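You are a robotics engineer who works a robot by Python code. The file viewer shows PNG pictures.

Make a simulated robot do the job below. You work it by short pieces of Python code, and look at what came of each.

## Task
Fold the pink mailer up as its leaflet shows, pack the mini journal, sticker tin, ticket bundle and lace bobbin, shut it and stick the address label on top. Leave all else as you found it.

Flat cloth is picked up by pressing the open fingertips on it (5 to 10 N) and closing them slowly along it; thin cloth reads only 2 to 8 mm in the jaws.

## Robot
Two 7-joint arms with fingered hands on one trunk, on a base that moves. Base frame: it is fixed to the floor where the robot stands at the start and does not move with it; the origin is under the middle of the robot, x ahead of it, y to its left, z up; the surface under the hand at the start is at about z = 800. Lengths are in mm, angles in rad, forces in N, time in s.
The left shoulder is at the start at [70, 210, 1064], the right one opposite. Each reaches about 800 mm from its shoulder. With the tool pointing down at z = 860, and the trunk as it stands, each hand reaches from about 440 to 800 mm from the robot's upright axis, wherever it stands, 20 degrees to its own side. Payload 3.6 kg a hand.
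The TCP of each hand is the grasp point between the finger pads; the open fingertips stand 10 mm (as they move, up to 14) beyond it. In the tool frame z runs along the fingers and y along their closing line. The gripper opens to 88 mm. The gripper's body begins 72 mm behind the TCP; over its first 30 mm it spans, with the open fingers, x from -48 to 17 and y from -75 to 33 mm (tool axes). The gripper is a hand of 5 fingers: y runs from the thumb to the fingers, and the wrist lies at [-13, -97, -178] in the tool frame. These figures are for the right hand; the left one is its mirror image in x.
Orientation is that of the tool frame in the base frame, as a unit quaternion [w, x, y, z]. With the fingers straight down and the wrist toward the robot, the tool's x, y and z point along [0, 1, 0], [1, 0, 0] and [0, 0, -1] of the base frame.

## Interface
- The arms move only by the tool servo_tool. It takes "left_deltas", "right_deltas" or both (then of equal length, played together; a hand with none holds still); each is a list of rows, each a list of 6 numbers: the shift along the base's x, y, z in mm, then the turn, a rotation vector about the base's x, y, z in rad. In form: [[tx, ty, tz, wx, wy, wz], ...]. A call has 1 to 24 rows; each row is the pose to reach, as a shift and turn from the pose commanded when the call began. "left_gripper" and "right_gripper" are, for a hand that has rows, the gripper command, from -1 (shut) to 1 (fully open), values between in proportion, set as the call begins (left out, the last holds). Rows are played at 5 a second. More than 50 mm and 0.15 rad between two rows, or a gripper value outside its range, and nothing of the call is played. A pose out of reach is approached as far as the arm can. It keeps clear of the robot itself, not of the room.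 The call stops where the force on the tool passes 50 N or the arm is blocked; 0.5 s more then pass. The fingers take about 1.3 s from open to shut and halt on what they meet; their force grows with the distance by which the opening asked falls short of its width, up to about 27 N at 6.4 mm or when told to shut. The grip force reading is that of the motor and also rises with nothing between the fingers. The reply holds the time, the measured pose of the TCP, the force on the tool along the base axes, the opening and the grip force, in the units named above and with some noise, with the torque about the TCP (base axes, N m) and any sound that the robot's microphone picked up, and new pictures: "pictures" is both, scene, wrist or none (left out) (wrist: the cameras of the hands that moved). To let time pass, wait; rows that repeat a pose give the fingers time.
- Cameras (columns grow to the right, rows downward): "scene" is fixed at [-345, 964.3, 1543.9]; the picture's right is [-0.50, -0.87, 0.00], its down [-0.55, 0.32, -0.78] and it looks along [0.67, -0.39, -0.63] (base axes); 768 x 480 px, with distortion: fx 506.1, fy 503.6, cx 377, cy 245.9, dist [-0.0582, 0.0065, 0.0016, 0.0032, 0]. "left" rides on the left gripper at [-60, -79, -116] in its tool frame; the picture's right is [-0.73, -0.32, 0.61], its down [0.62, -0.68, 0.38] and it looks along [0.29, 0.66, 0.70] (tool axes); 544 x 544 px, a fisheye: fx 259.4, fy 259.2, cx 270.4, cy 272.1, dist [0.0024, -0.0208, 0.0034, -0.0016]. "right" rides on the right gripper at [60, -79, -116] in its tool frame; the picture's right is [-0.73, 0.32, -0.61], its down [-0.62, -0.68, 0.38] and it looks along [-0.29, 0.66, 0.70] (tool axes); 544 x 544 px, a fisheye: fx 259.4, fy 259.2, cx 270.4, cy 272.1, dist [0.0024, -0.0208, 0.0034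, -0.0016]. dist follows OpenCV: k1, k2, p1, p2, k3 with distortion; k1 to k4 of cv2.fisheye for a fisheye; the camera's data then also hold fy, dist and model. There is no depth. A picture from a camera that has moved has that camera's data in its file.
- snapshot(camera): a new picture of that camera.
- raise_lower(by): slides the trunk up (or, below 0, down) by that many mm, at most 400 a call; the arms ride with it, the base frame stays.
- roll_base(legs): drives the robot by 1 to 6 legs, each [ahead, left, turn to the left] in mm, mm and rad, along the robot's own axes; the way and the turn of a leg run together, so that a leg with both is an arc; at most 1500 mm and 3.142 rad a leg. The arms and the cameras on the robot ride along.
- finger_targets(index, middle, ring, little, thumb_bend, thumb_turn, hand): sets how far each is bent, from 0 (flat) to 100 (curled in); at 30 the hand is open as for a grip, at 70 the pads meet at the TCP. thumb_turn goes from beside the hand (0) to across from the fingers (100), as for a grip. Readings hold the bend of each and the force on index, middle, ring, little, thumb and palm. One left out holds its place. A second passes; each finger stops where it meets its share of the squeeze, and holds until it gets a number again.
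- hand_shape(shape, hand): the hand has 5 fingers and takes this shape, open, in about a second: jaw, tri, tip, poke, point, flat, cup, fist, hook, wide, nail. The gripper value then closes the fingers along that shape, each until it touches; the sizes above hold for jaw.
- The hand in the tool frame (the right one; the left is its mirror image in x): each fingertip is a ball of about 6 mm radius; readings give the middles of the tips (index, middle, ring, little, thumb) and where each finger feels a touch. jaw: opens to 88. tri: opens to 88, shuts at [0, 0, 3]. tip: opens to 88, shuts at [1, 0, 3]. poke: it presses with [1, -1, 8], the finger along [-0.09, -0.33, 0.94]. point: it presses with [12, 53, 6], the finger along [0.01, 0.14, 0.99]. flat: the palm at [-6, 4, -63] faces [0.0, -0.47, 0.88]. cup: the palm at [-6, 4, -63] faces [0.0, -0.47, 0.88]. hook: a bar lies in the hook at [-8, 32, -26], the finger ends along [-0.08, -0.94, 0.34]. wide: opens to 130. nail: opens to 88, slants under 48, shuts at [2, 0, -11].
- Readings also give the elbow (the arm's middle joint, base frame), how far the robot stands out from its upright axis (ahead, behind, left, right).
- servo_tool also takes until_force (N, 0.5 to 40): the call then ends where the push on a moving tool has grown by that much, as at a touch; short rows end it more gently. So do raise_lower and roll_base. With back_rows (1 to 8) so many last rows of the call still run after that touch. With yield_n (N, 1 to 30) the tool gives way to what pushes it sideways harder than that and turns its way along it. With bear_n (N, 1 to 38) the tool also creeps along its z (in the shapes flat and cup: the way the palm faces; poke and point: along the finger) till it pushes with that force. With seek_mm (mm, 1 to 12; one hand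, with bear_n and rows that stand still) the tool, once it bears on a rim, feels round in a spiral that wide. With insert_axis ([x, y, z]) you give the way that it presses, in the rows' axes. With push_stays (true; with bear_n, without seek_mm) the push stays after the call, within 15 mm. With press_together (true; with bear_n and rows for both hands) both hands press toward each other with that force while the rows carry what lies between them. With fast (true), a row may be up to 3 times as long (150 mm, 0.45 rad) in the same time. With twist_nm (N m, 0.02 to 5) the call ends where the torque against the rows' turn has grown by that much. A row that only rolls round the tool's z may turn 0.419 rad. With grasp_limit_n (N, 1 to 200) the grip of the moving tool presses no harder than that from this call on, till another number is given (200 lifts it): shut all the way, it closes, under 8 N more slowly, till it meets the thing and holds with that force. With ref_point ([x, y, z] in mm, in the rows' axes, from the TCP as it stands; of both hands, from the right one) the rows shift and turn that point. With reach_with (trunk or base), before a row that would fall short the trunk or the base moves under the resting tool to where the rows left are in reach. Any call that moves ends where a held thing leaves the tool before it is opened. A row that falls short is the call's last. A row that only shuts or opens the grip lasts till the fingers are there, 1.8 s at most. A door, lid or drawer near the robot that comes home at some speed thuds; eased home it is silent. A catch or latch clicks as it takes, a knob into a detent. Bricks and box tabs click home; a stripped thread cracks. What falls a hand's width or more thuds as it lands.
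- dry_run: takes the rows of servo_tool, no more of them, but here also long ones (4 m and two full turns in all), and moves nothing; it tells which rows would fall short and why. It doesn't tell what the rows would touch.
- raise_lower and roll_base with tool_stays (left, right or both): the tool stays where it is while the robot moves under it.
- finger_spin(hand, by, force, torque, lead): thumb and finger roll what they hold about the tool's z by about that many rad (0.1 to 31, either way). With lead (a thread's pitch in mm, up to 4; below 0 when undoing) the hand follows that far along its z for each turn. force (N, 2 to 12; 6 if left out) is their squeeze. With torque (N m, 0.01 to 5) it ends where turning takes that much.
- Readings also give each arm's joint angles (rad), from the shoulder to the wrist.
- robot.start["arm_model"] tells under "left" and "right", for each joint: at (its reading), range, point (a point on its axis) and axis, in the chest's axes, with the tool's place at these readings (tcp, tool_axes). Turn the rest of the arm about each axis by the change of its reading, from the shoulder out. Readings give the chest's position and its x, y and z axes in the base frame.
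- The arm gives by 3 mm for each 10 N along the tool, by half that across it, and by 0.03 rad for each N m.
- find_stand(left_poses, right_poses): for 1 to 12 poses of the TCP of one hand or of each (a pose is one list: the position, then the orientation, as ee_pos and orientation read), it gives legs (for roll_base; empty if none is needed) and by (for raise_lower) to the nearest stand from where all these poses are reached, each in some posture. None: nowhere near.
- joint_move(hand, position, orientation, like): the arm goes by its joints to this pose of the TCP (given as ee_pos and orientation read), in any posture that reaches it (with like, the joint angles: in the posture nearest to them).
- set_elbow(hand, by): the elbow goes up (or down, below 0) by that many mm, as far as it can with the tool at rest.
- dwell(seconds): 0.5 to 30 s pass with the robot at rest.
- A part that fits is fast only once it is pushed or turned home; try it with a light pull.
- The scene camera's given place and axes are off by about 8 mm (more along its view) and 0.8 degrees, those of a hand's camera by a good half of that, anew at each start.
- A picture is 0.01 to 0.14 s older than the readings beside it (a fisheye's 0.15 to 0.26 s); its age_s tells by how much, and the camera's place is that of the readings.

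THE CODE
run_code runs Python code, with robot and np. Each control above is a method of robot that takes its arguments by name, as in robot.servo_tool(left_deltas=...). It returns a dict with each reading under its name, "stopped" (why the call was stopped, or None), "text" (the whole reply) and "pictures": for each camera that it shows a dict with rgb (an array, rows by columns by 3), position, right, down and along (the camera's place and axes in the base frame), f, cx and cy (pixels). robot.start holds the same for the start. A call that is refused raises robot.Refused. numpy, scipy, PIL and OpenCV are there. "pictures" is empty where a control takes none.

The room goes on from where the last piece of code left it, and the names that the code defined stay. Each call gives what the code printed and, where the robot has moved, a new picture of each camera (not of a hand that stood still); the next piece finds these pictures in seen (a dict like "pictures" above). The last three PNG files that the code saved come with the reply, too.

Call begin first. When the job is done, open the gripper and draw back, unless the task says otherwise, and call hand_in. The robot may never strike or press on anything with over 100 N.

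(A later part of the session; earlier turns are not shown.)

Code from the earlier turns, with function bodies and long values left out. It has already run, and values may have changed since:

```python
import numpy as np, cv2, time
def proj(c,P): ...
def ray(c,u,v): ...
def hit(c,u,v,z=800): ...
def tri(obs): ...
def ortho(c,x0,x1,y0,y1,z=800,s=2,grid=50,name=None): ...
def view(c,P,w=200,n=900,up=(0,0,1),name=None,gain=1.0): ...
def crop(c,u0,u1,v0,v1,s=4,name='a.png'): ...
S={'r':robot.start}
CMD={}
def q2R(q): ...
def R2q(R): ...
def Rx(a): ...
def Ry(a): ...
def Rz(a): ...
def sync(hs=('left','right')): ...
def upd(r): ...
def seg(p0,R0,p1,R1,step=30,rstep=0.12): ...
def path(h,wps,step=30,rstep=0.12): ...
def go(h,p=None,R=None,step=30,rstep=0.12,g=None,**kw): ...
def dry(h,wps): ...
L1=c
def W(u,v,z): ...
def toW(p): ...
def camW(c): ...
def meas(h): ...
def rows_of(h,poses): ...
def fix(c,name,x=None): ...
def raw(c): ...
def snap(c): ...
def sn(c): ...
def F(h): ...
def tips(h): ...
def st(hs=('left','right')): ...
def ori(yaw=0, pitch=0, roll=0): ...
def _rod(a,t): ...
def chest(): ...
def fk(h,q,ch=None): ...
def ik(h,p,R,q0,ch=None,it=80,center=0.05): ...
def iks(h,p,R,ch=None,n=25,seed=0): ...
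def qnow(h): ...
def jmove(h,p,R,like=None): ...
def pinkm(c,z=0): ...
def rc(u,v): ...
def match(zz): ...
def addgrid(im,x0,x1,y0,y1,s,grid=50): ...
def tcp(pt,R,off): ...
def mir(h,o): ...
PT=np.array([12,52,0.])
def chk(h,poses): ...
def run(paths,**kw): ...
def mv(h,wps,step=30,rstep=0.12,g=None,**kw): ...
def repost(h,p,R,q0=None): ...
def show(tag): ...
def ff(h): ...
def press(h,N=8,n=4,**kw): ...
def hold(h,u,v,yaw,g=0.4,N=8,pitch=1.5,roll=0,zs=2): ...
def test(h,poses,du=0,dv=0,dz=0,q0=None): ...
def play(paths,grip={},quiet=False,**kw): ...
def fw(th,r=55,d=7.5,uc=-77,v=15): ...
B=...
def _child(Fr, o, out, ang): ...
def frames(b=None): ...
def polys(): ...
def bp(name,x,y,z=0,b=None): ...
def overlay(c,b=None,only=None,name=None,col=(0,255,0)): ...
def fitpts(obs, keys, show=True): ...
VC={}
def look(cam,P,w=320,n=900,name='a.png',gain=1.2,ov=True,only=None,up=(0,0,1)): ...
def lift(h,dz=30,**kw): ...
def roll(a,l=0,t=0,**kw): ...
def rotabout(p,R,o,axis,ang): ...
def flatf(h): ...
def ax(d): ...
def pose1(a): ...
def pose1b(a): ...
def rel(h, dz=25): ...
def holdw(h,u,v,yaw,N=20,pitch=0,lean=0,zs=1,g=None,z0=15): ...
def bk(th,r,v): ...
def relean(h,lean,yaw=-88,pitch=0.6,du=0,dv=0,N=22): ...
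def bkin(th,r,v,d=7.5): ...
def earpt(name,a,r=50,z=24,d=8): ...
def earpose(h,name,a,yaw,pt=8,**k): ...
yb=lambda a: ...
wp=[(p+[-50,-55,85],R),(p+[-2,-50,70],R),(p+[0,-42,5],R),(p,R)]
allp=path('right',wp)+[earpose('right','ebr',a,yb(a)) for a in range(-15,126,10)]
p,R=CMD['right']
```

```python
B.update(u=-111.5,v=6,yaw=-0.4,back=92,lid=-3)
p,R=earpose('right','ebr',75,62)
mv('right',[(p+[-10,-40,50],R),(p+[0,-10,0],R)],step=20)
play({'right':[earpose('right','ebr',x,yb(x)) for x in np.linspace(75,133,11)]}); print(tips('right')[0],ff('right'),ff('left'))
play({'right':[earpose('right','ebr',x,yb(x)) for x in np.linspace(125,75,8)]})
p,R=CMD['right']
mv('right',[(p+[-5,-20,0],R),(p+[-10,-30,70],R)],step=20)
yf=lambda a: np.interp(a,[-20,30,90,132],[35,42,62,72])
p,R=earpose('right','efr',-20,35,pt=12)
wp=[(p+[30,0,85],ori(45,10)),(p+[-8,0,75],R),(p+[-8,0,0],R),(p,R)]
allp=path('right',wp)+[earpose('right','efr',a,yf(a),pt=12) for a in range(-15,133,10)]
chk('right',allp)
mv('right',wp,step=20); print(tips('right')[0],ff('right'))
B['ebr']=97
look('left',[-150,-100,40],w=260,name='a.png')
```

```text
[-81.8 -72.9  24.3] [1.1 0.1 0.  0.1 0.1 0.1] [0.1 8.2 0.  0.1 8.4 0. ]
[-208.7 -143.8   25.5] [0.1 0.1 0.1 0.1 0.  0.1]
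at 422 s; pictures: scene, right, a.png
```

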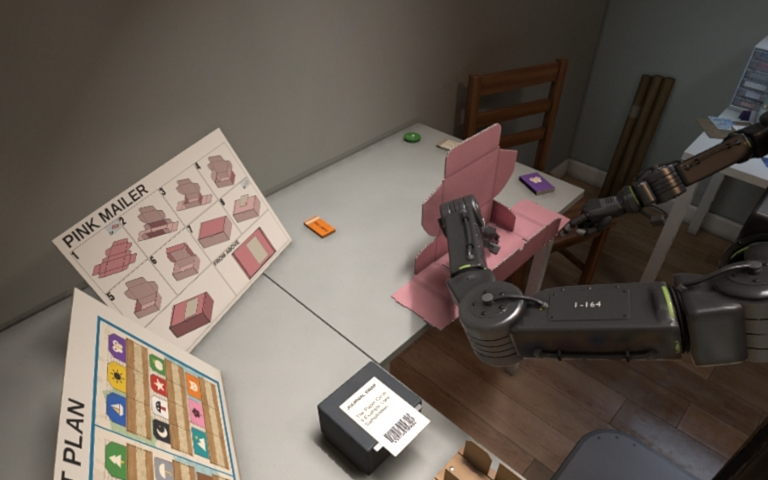

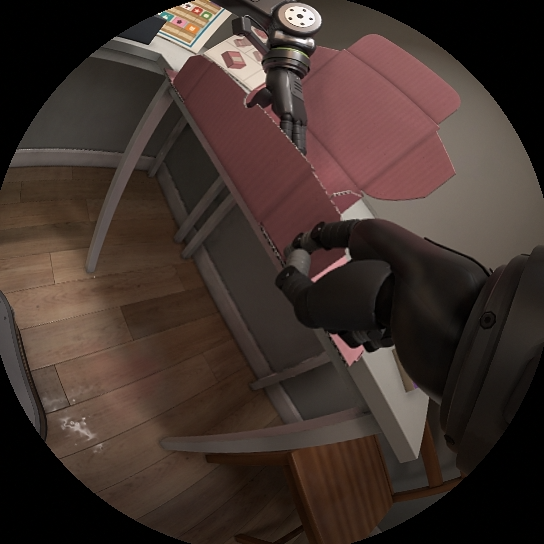

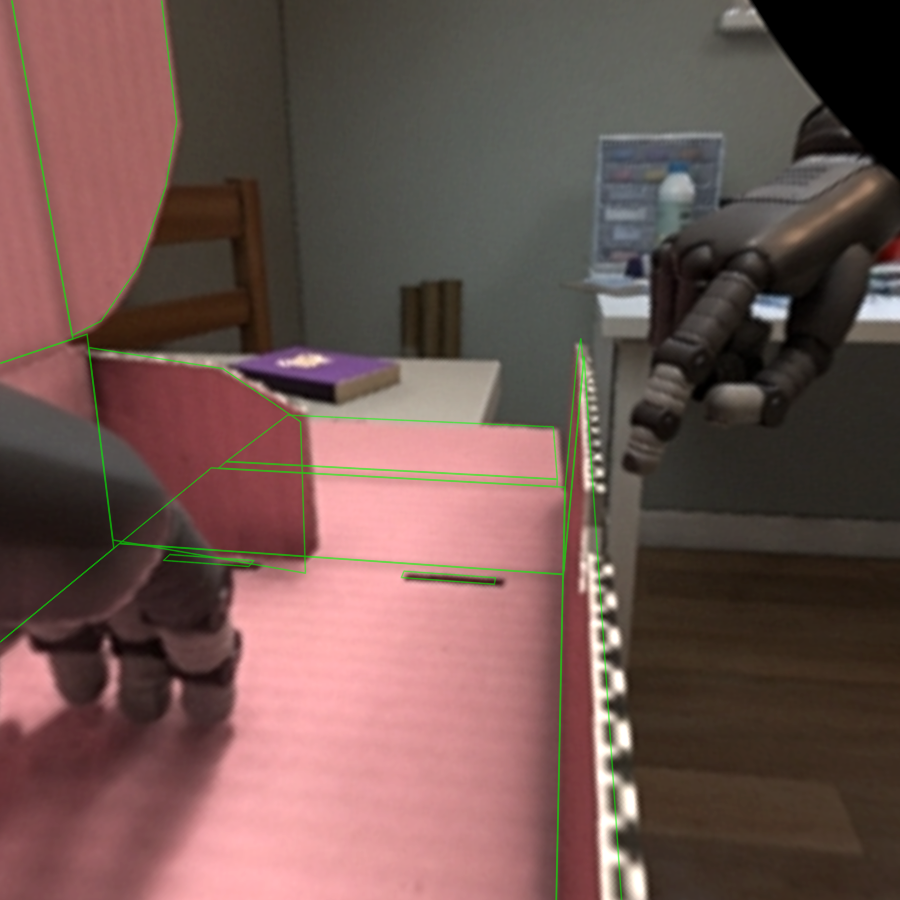

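```python
B['ebr']=88
a0=-20
for a in (20,55,90,118,140):
    play({'right':[earpose('right','efr',x,yf(x),pt=12) for x in np.linspace(a0,a,7)[1:]]}); a0=a; print(a,tips('right')[0],ff('right'),ff('left'))
B['efr']=140
look('left',[-130,-80,30],w=260,name='a.png')
play({'right':[earpose('right','efr',x,yf(x),pt=12) for x in np.linspace(132,75,9)]})
p,R=CMD['right']
mv('right',[(p+[0,-20,0],R),(p+[0,-40,50],R),([-100,-200,90],ori(60,0))],step=20)
B['efr']=95
look('left',[-130,-80,30],w=260,name='b.png')
look('right',[-110,-90,30],w=260,name='c.png')
```

```text
20 [-177.  -147.2   27.6] [1.1 0.1 0.  0.  0.  0. ] [0.  8.2 0.  0.  6.9 0. ]
55 [-148.1 -133.6   27.9] [1. 0. 0. 0. 0. 0.] [0.  9.6 0.  0.  6.7 0.1]
90 [-135.1 -105.1   29.2] [0.8 0.  0.  0.1 0.1 0.1] [0.  8.  0.  0.  7.5 0. ]
118 [-137.3  -82.9   30.4] [0.6 0.  0.1 0.  0.1 0.1] [0.1 8.  0.1 0.  7.7 0. ]
140 [-147.2  -68.5   28.3] [0.8 0.  0.  0.  0.  0.1] [0.  8.  0.1 0.1 8.1 0. ]
at 438 s; pictures: scene, right, a.png, b.png, c.png
```

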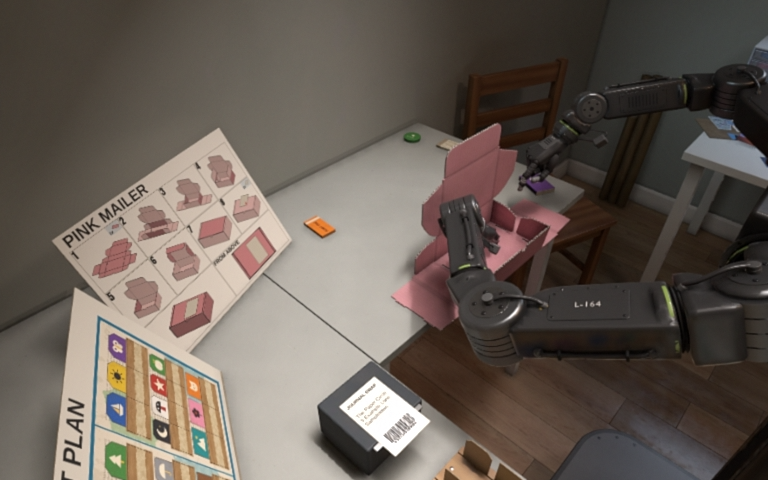

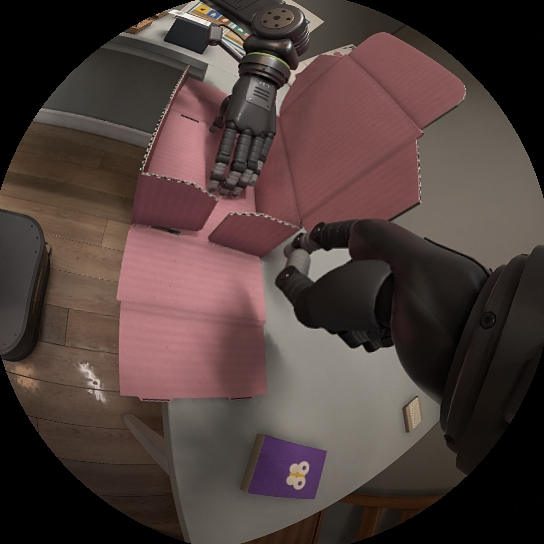

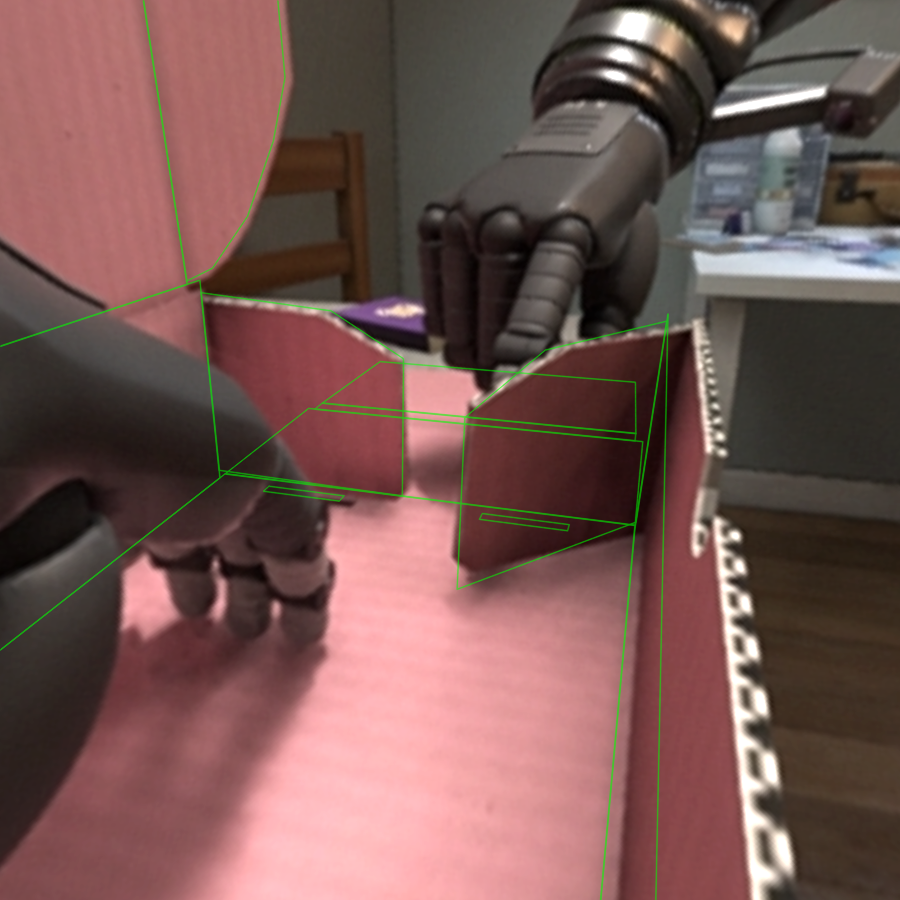

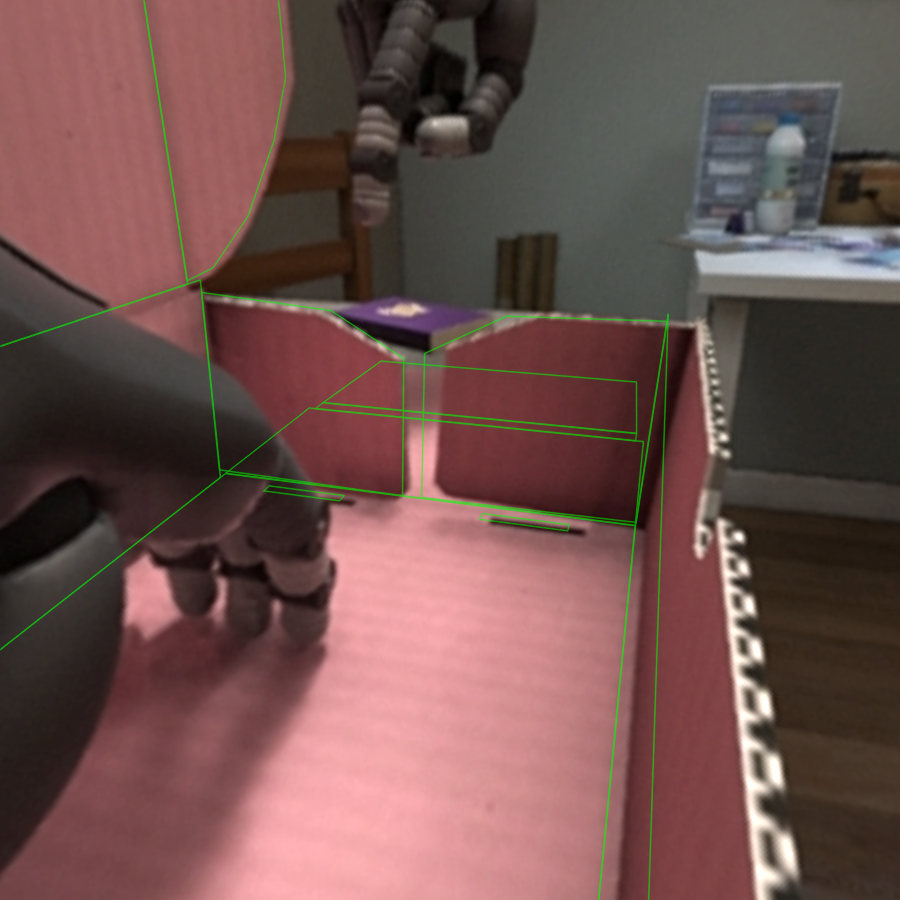

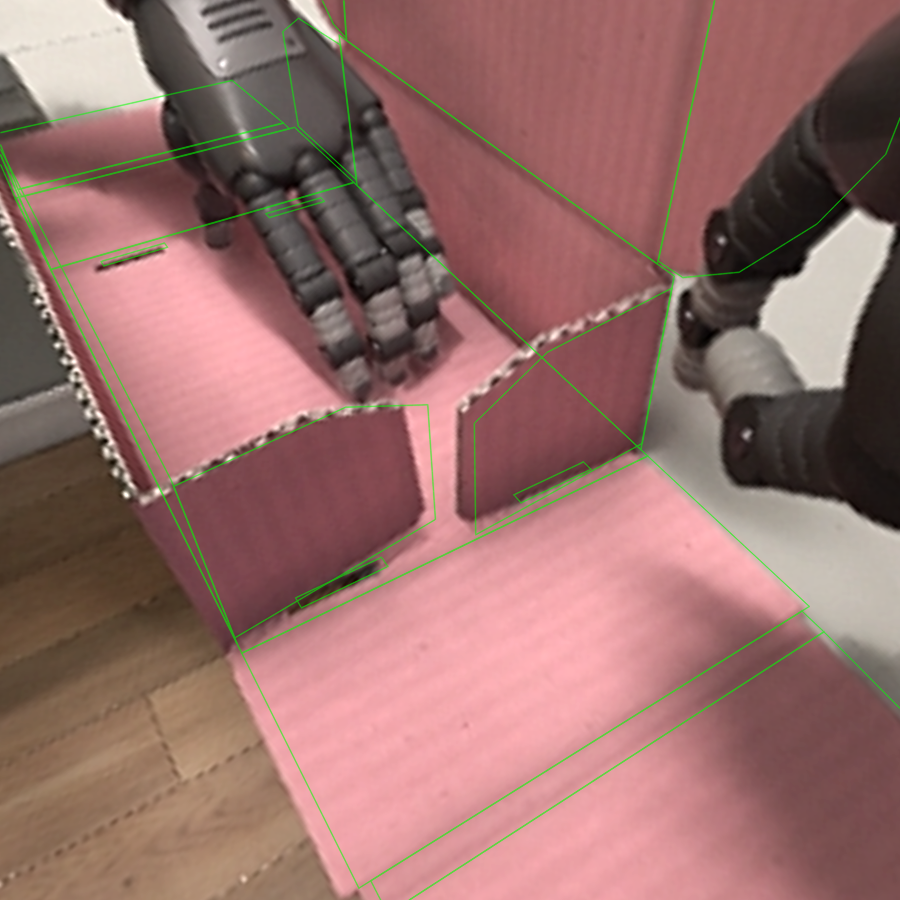

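```python
fitpts([(VC['c'],131,259,'base',-38,101.5),(VC['c'],338,588,'base',-38,-101.5),(VC['b'],536,526,'base',-38,-101.5),(VC['b'],352,503,'base',24,-101.5)],['u','v','yaw'])
B.update(front=82,efr=91,ebr=90)
def unhold(h,dz=100):
    press(h,2,n=4,insert_axis=[0,0,-1]); rel(h,dz)
def holdin(h,u,v,N=16,g=0.7,yaw=85,lean=3,zapp=105):
    sg=1 if h=='right' else -1
    R=Ry(-lean)@ori(sg*yaw,0.8); off=mir(h,[2,0,-9])
    mv(h,[(tcp([u,v,zapp],R,off),R)],g=g)
    mv(h,[(tcp([u,v,24],R,off),R)],step=15)
    go(h,tcp([u,v,0],R,off),step=3,until_force=3); press(h,N,n=5,insert_axis=[0,0,-1]); print('hold',tips(h)[[0,4]],ff(h))
unhold('left',95)
mv('left',[([-130,200,130],ori(-55,5))])
upd(robot.hand_shape(shape='point',hand='left'))
mv('right',[([-120,-180,130],ori(70,0))])
upd(robot.hand_shape(shape='wide',hand='right')); go('right',g=0.7); upd(robot.dwell(seconds=0.7))
upd(robot.hand_shape(shape='point',hand='left'))
holdin('right',-116,-18)
st()
look('left',[-110,60,30],w=330,name='a.png')
```

```text
{'u': -114.2, 'v': 5.1, 'yaw': -0.6} res [1.3 1.3 1.5 1.9]
hold [[-113.    43.4    8.3]
 [-117.6  -77.2    7.6]] [0.  6.7 0.1 0.  7.8 0. ]
left p [-130.8  198.8  131.5] F [ 0.6 -0.3 -0.3] gap 0.0 ff [0.0, 0.0, 0.0, 0.1, 0.1, 0.1] q [1.19, 1.07, -1.15, 1.85, 1.61, -0.98, -0.28] elb [-424.  471.  268.]
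right p [-112.4  -16.8    3.3] F [ 0.3  0.3 15.3] gap 109.4 ff [0.0, 6.7, 0.1, 0.0, 7.8, 0.0] q [1.47, 0.48, -1.87, 1.42, 1.99, -0.65, -0.84] elb [-300. -325.  282.]
at 457 s; pictures: scene, right, left, a.png
```

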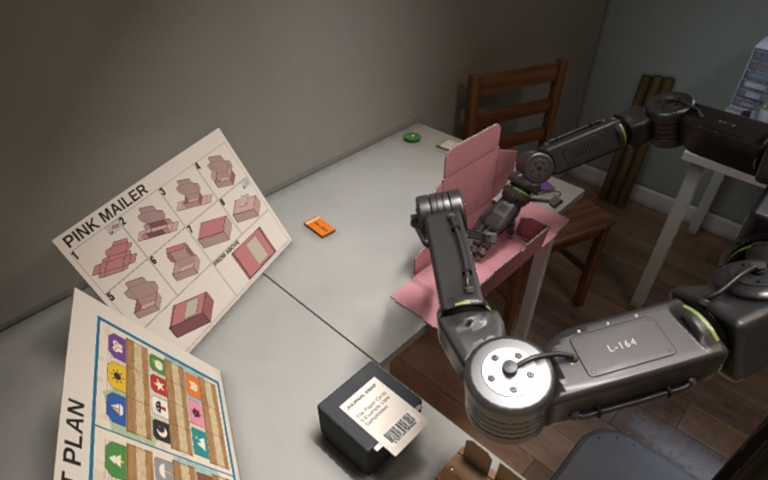

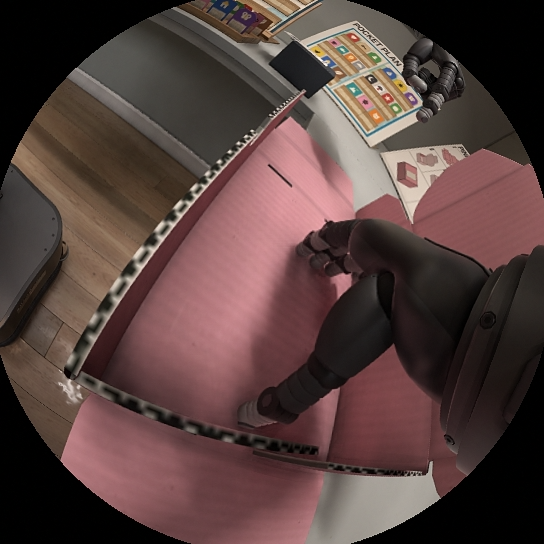

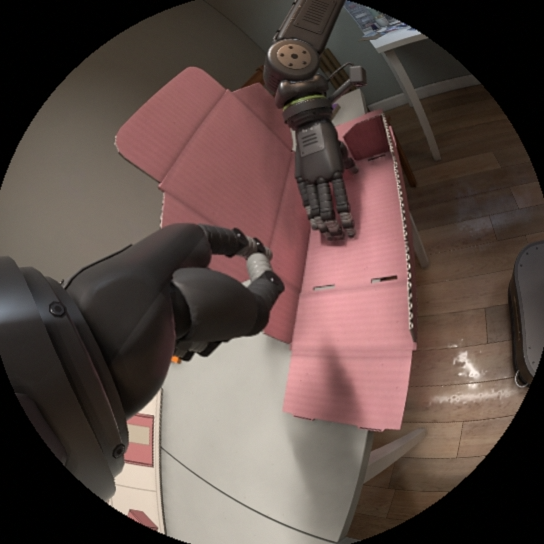

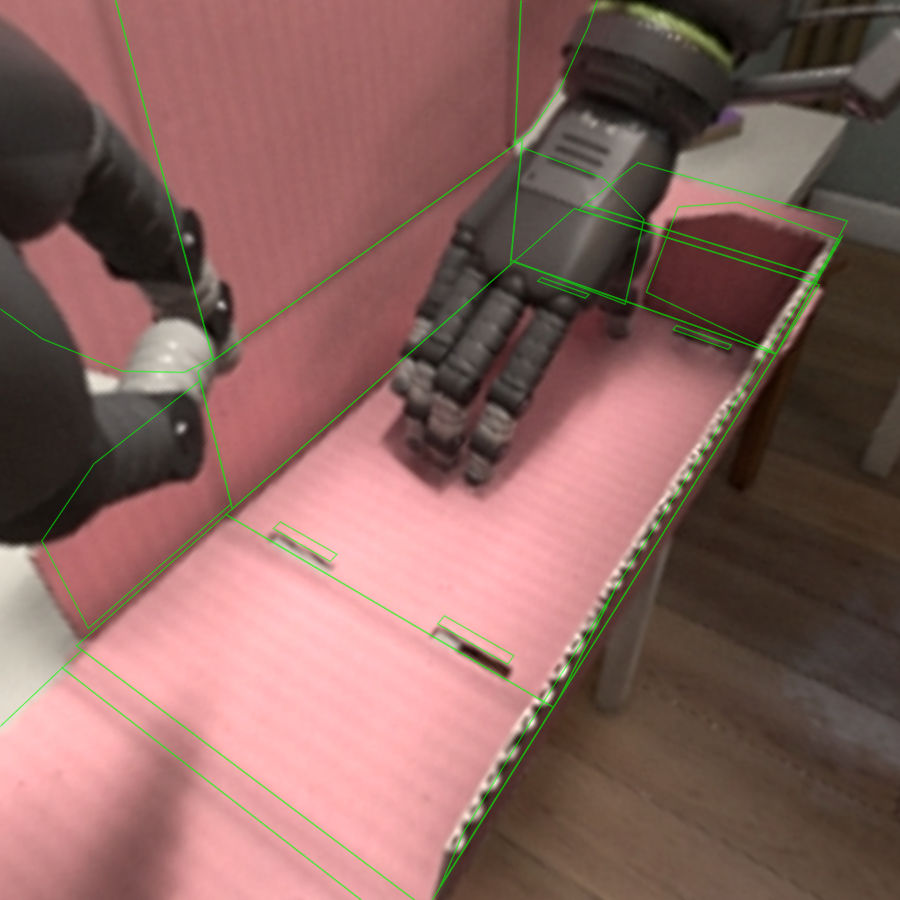

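```python
B.update(v=8)
ybl=lambda a: -np.interp(a,[-20,30,90,142],[66,68,62,50])
p,R=earpose('left','ebl',-20,-66)
wp=[(p+[-50,55,85],R),(p+[-2,50,70],R),(p+[0,42,5],R),(p,R)]
allp=path('left',wp)+[earpose('left','ebl',a,ybl(a)) for a in range(-15,143,10)]
chk('left',allp)
mv('left',wp,step=20); print(tips('left')[0],ff('left'))
a0=-20
for a in (20,55,90,118,142):
    play({'left':[earpose('left','ebl',x,ybl(x),z=20) for x in np.linspace(a0,a,7)[1:]]}); a0=a; print(a,tips('left')[0],ff('left'),ff('right'))
B['ebl']=142
look('left',[-80,90,30],w=260,name='a.png')
play({'left':[earpose('left','ebl',x,ybl(x),z=20) for x in np.linspace(134,75,9)]})
p,R=CMD['left']
mv('left',[(p+[-5,20,0],R),(p+[-10,30,75],R)],step=20)
B['ebl']=92
look('right',[-80,90,30],w=260,name='b.png')
```

```text
[-17.7 153.4  29.3] [0.  0.  0.  0.  0.  0.1]
20 [-49.5 163.6  21.4] [0.8 0.  0.1 0.1 0.  0. ] [0.3 7.7 0.1 0.1 8.9 0. ]
55 [-76.7 149.1  20.1] [1.2 0.  0.  0.  0.1 0.1] [0.2 7.5 0.1 0.1 8.3 0. ]
90 [-90.3 120.   18.2] [1.  0.  0.1 0.1 0.1 0. ] [0.2 7.3 0.  0.1 8.7 0. ]
118 [-86.8  97.8  18.4] [1.  0.1 0.  0.  0.1 0. ] [0.2 7.3 0.  0.  8.8 0.1]
142 [-80.   80.5  18.7] [4.9 0.1 0.  0.  0.  0.1] [0.3 7.3 0.  0.  8.  0.1]
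at 474 s; pictures: scene, left, a.png, b.png
```

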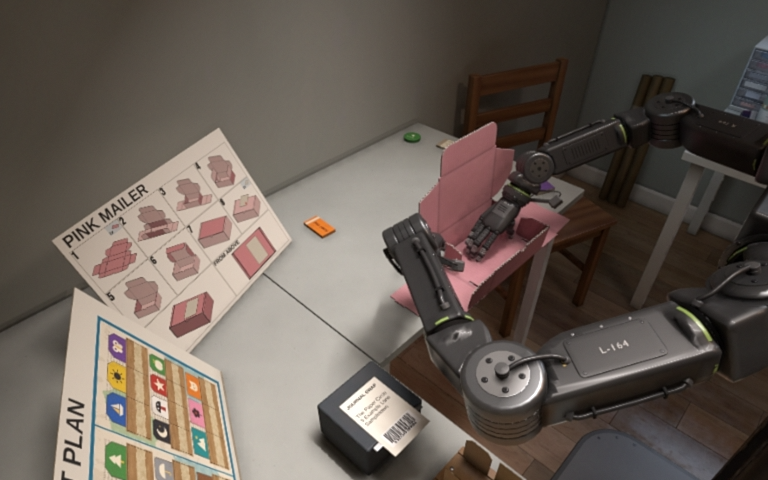

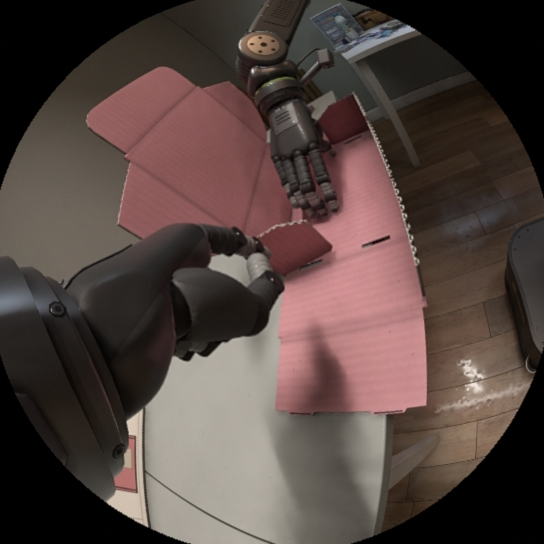

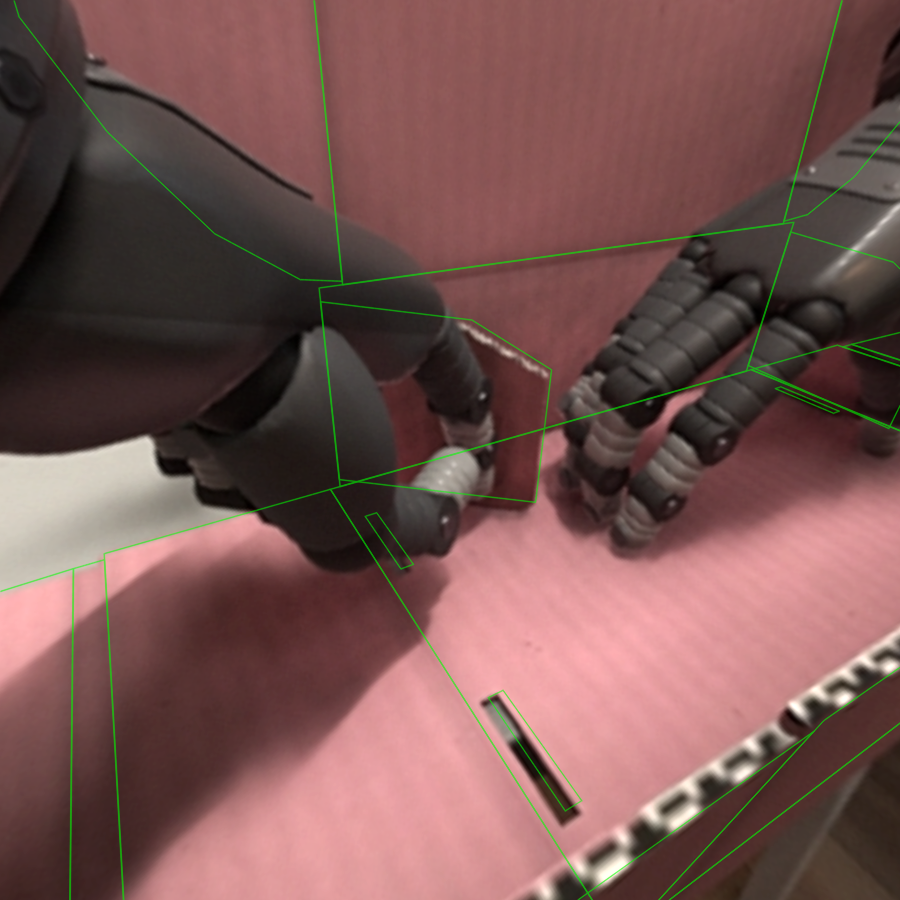

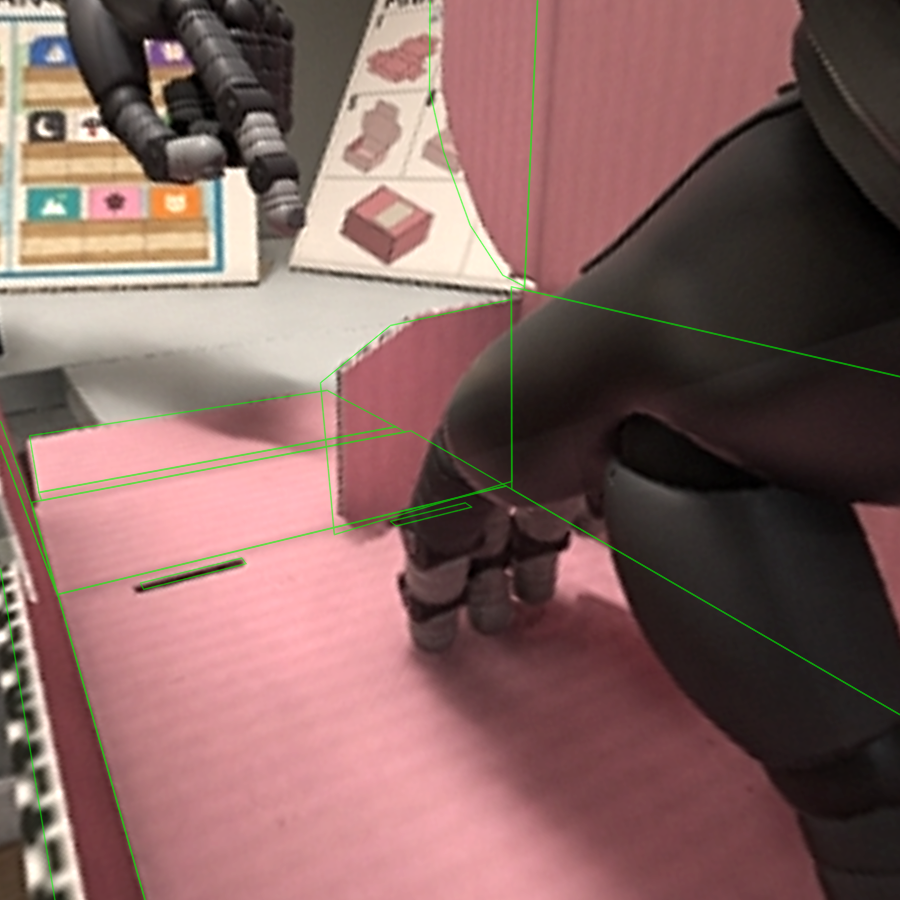

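```python
B.update(ebl=97,back=89,v=9)
yfl=lambda a: -np.interp(a,[-20,30,90,135],[38,44,62,72])
p,R=earpose('left','efl',-20,-38,pt=12)
wp=[(p+[30,0,85],ori(-45,10)),(p+[-6,0,70],R),(p+[-6,0,0],R),(p,R)]
allp=path('left',wp)+[earpose('left','efl',a,yfl(a),pt=12) for a in range(-15,136,10)]
chk('left',allp)
mv('left',wp,step=20); print(tips('left')[0],ff('left'))
a0=-20
for a in (20,55,90,118,136):
    play({'left':[earpose('left','efl',x,yfl(x),pt=12,z=20) for x in np.linspace(a0,a,7)[1:]]}); a0=a; print(a,tips('left')[0],ff('left'),ff('right'))
play({'left':[earpose('left','efl',x,yfl(x),pt=12,z=20) for x in np.linspace(130,75,9)]})
p,R=CMD['left']
mv('left',[(p+[0,20,0],R),(p+[0,40,55],R),([-100,200,95],ori(-60,0))],step=20)
B['efl']=92
look('left',[-110,90,30],w=260,name='a.png')
look('right',[-130,90,30],w=260,name='b.png')
```

```text
[-211.4  159.1   21. ] [0.1 0.  0.1 0.  0.  0. ]
20 [-177.   164.6   19.9] [0.9 0.  0.  0.  0.  0. ] [0.2 7.1 0.  0.  8.3 0.1]
55 [-150.5  149.2   25.7] [0.8 0.1 0.1 0.1 0.1 0.1] [0.2 7.2 0.1 0.1 8.3 0. ]
90 [-135.   121.8   28.2] [0.7 0.  0.1 0.  0.  0.1] [0.2 7.  0.1 0.1 8.2 0.1]
118 [-138.3   95.3   27.5] [0.8 0.1 0.  0.  0.  0. ] [0.3 7.2 0.  0.1 8.6 0. ]
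136 [-147.1   85.2   26.1] [1.1 0.  0.  0.1 0.1 0. ] [0.2 7.1 0.  0.  8.8 0. ]
at 490 s; pictures: scene, left, a.png, b.png
```

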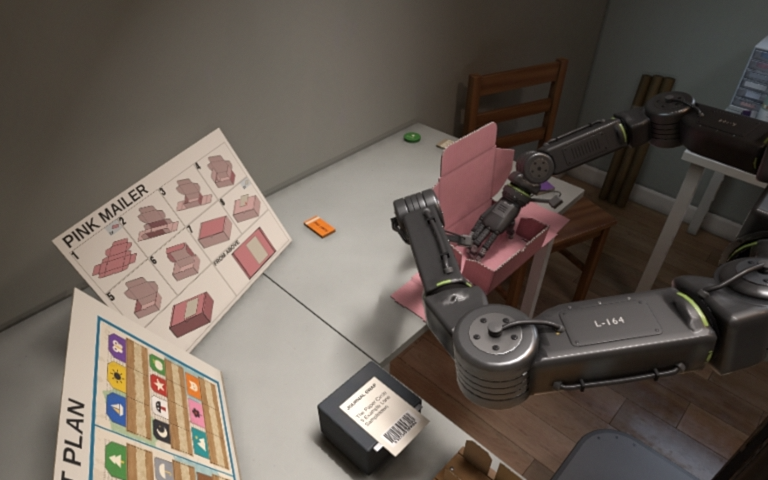

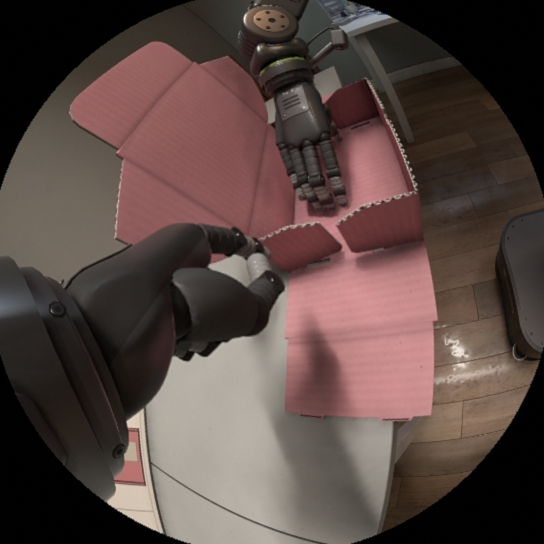

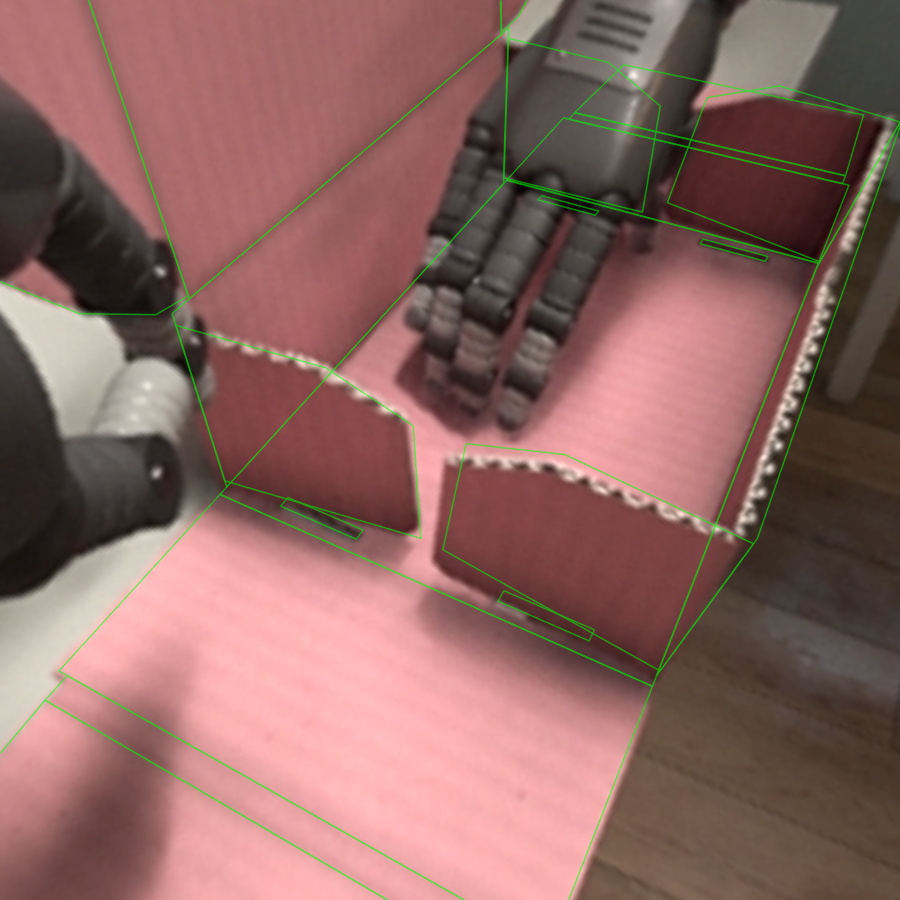

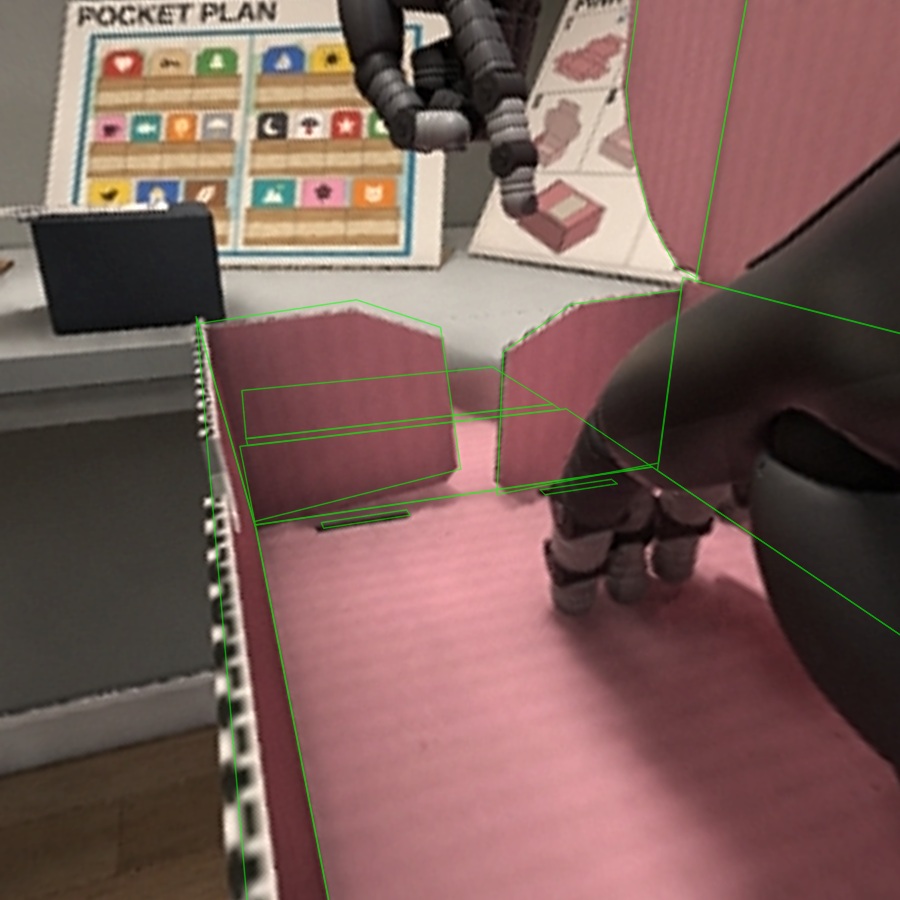

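```python
B.update(front=84,efl=91,lid=-5)
unhold('right',12)
holdin('right',-116,-28,N=24,g=0.3,zapp=28)
def sidept(s,th,r=48,u=-163,d=8):
    sg=1 if s=='l' else -1; O,Rb=frames()['base']; t=np.radians(th)
    return O+Rb@np.array([u-B['u'],sg*(108.5+r*np.cos(t)+d*np.sin(t)),r*np.sin(t)-d*np.cos(t)])
PL=mir('left',PT)
def lp(x,yaw,pt): R=ori(yaw,pt); return (tcp(x,R,PL),R)
s0=sidept('l',0); print(s0)
wp=[lp([-170,190,110],-40,15),lp([-215,175,60],-25,32),lp([-205,s0[1],-24],-22,38),lp([-165,s0[1],-24],-22,38)]
def sideA(th): return lp(sidept('l',th,u=np.interp(th,[0,25,60,90],[-165,-165,-150,-130])),np.interp(th,[0,45,90],[-22,-25,-45]),np.interp(th,[0,40,90],[38,35,15]))
print(dry('left',wp+[sideA(t) for t in (0,30,60,90)]))
test('left',wp,q0=qnow('left'))
```

```text
STOP: stopped in row 2 (right hand): the held thing left the tool; the commanded pose is now the measured one
hold [[-114.9   19.2    9.6]
 [-118.3  -75.8    8.6]] [ 4.5  8.2  0.1  0.  12.3  0. ]
[-161.3  166.    -7. ]
every row is in reach
left fingertips at the last pose, as now bent (base frame): [[245.0, 423.0, 849.0], [193.0, 474.0, 880.0], [197.0, 487.0, 883.0], [201.0, 496.0, 887.0], [215.0, 435.0, 864.0]]
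left 0 0 0 
   [0.98 1.43 -1.24 2.21 1.22 -0.51 0.17] e0 m0.30 elb[-523, 512, 295]
   [0.26 1.40 -1.05 2.38 -0.61 -0.58 1.70] e0 m0.13 elb[-552, 511, 256]
   [-0.03 1.08 -0.89 2.07 -1.11 -0.54 1.92] e0 m0.44 elb[-572, 473, 161]
   [-0.02 0.97 -0.75 1.98 -0.96 -0.40 1.75] e0 m0.54 elb[-568, 454, 135]
at 497 s; pictures: scene, right
```

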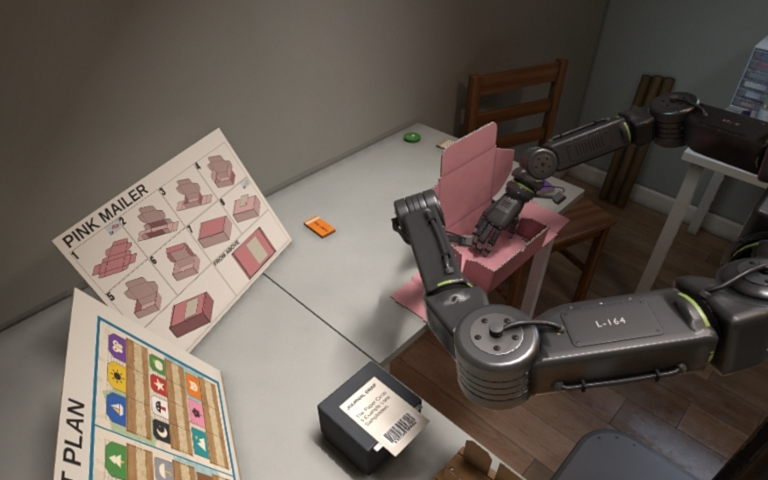

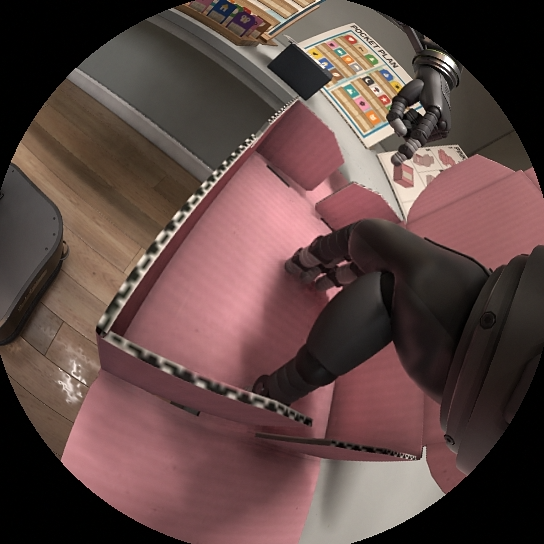

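```python
c=snap('right'); v1=view(c,[-430,520,60],w=600,n=900,name='a.png',gain=1.4)
cs=snap('scene'); ortho(cs,-600,0,330,800,z=0,s=1.5,name='b.png')
c0=fix(camW(L1),'left'); v2=view(c0,[-430,560,40],w=500,n=900,name='c.png',gain=1.2)
```

```text
at 497 s; pictures: a.png, b.png, c.png
```

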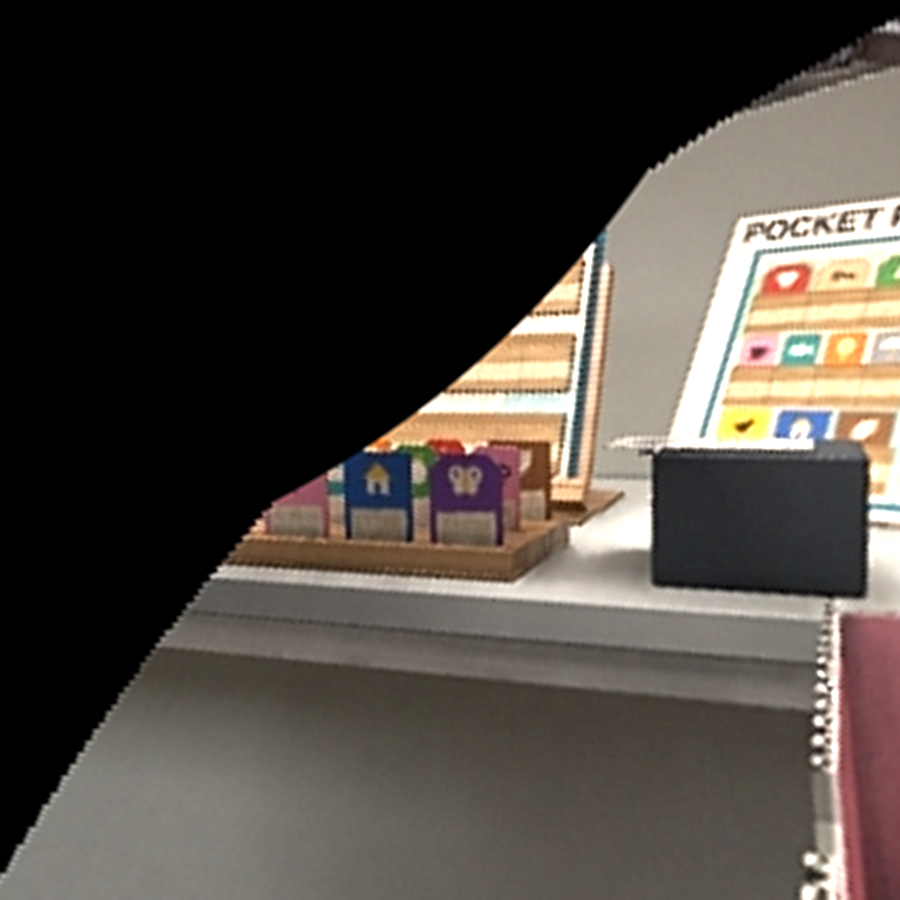

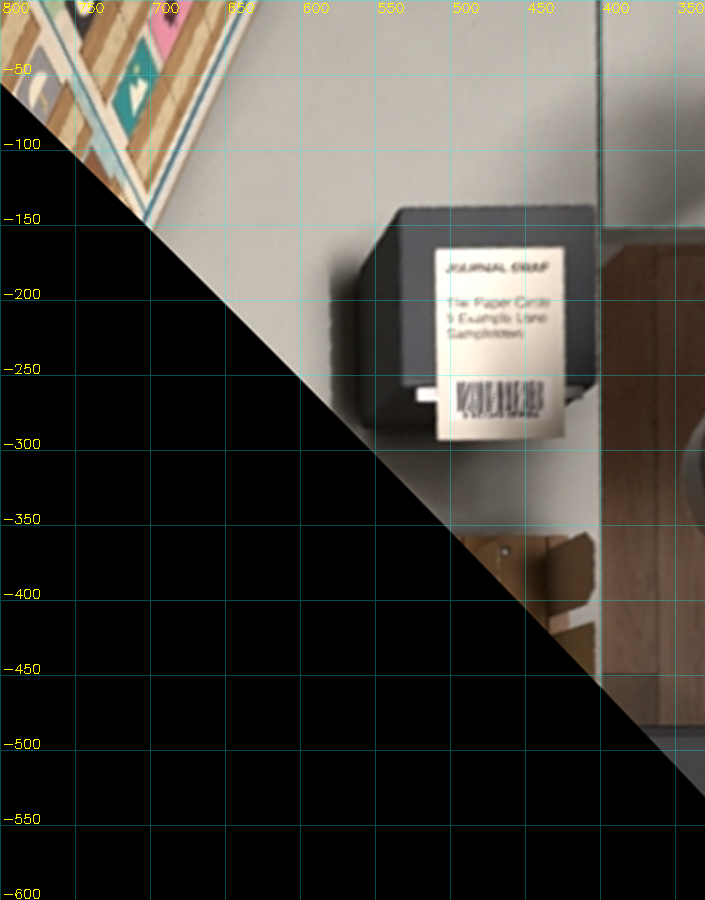

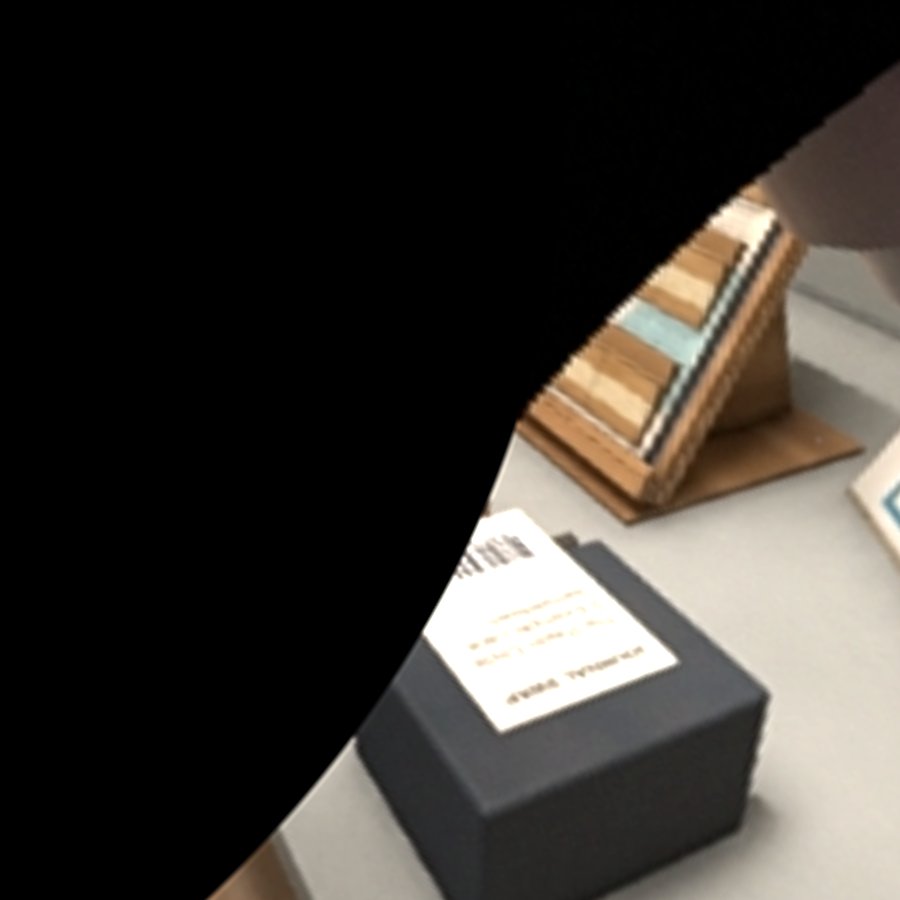

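```python
for w in wp[:3]:
    mv('left',[w],step=20); st('left')
    if toW(S['r']['left_elbow'])[2]<175: print('elbow low'); break
else:
    mv('left',wp[3:],step=6); st('left'); print(tips('left')[0],S['r'].get('left_touch'))
look('left',[-170,160,0],w=200,name='a.png')
```

```text
left p [-198.7  233.6   96.2] F [ 0.4 -0.   0. ] gap 0.0 ff [0.0, 0.1, 0.1, 0.1, 0.0, 0.1] q [1.07, 1.44, -1.34, 2.22, 1.22, -0.5, 0.18] elb [-521.  515.  300.]
left p [-250.7  202.1   33.4] F [-0.4  0.6  0.3] gap 0.0 ff [0.0, 0.0, 0.0, 0.1, 0.0, 0.0] q [0.47, 1.42, -1.28, 2.39, -0.64, -0.62, 1.74] elb [-544.  511.  262.]
left p [-239.4  193.2  -57.1] F [ 0.3  0.2 -1. ] gap 0.0 ff [0.0, 0.0, 0.0, 0.0, 0.0, 0.0] q [0.33, 1.16, -1.33, 2.07, -1.13, -0.71, 2.06] elb [-530.  482.  188.]
left p [-198.9  193.   -57.5] F [-0.5  0.  -0.8] gap 0.0 ff [1.2, 0.0, 0.0, 0.0, 0.0, 0.1] q [0.42, 1.11, -1.33, 1.98, -1.07, -0.64, 2.05] elb [-512.  479.  182.]
[-164.8  166.9  -24.2] [[-8.2, 49.9, -35.6], None, None, None, None]
at 505 s; pictures: scene, right, left, a.png
```

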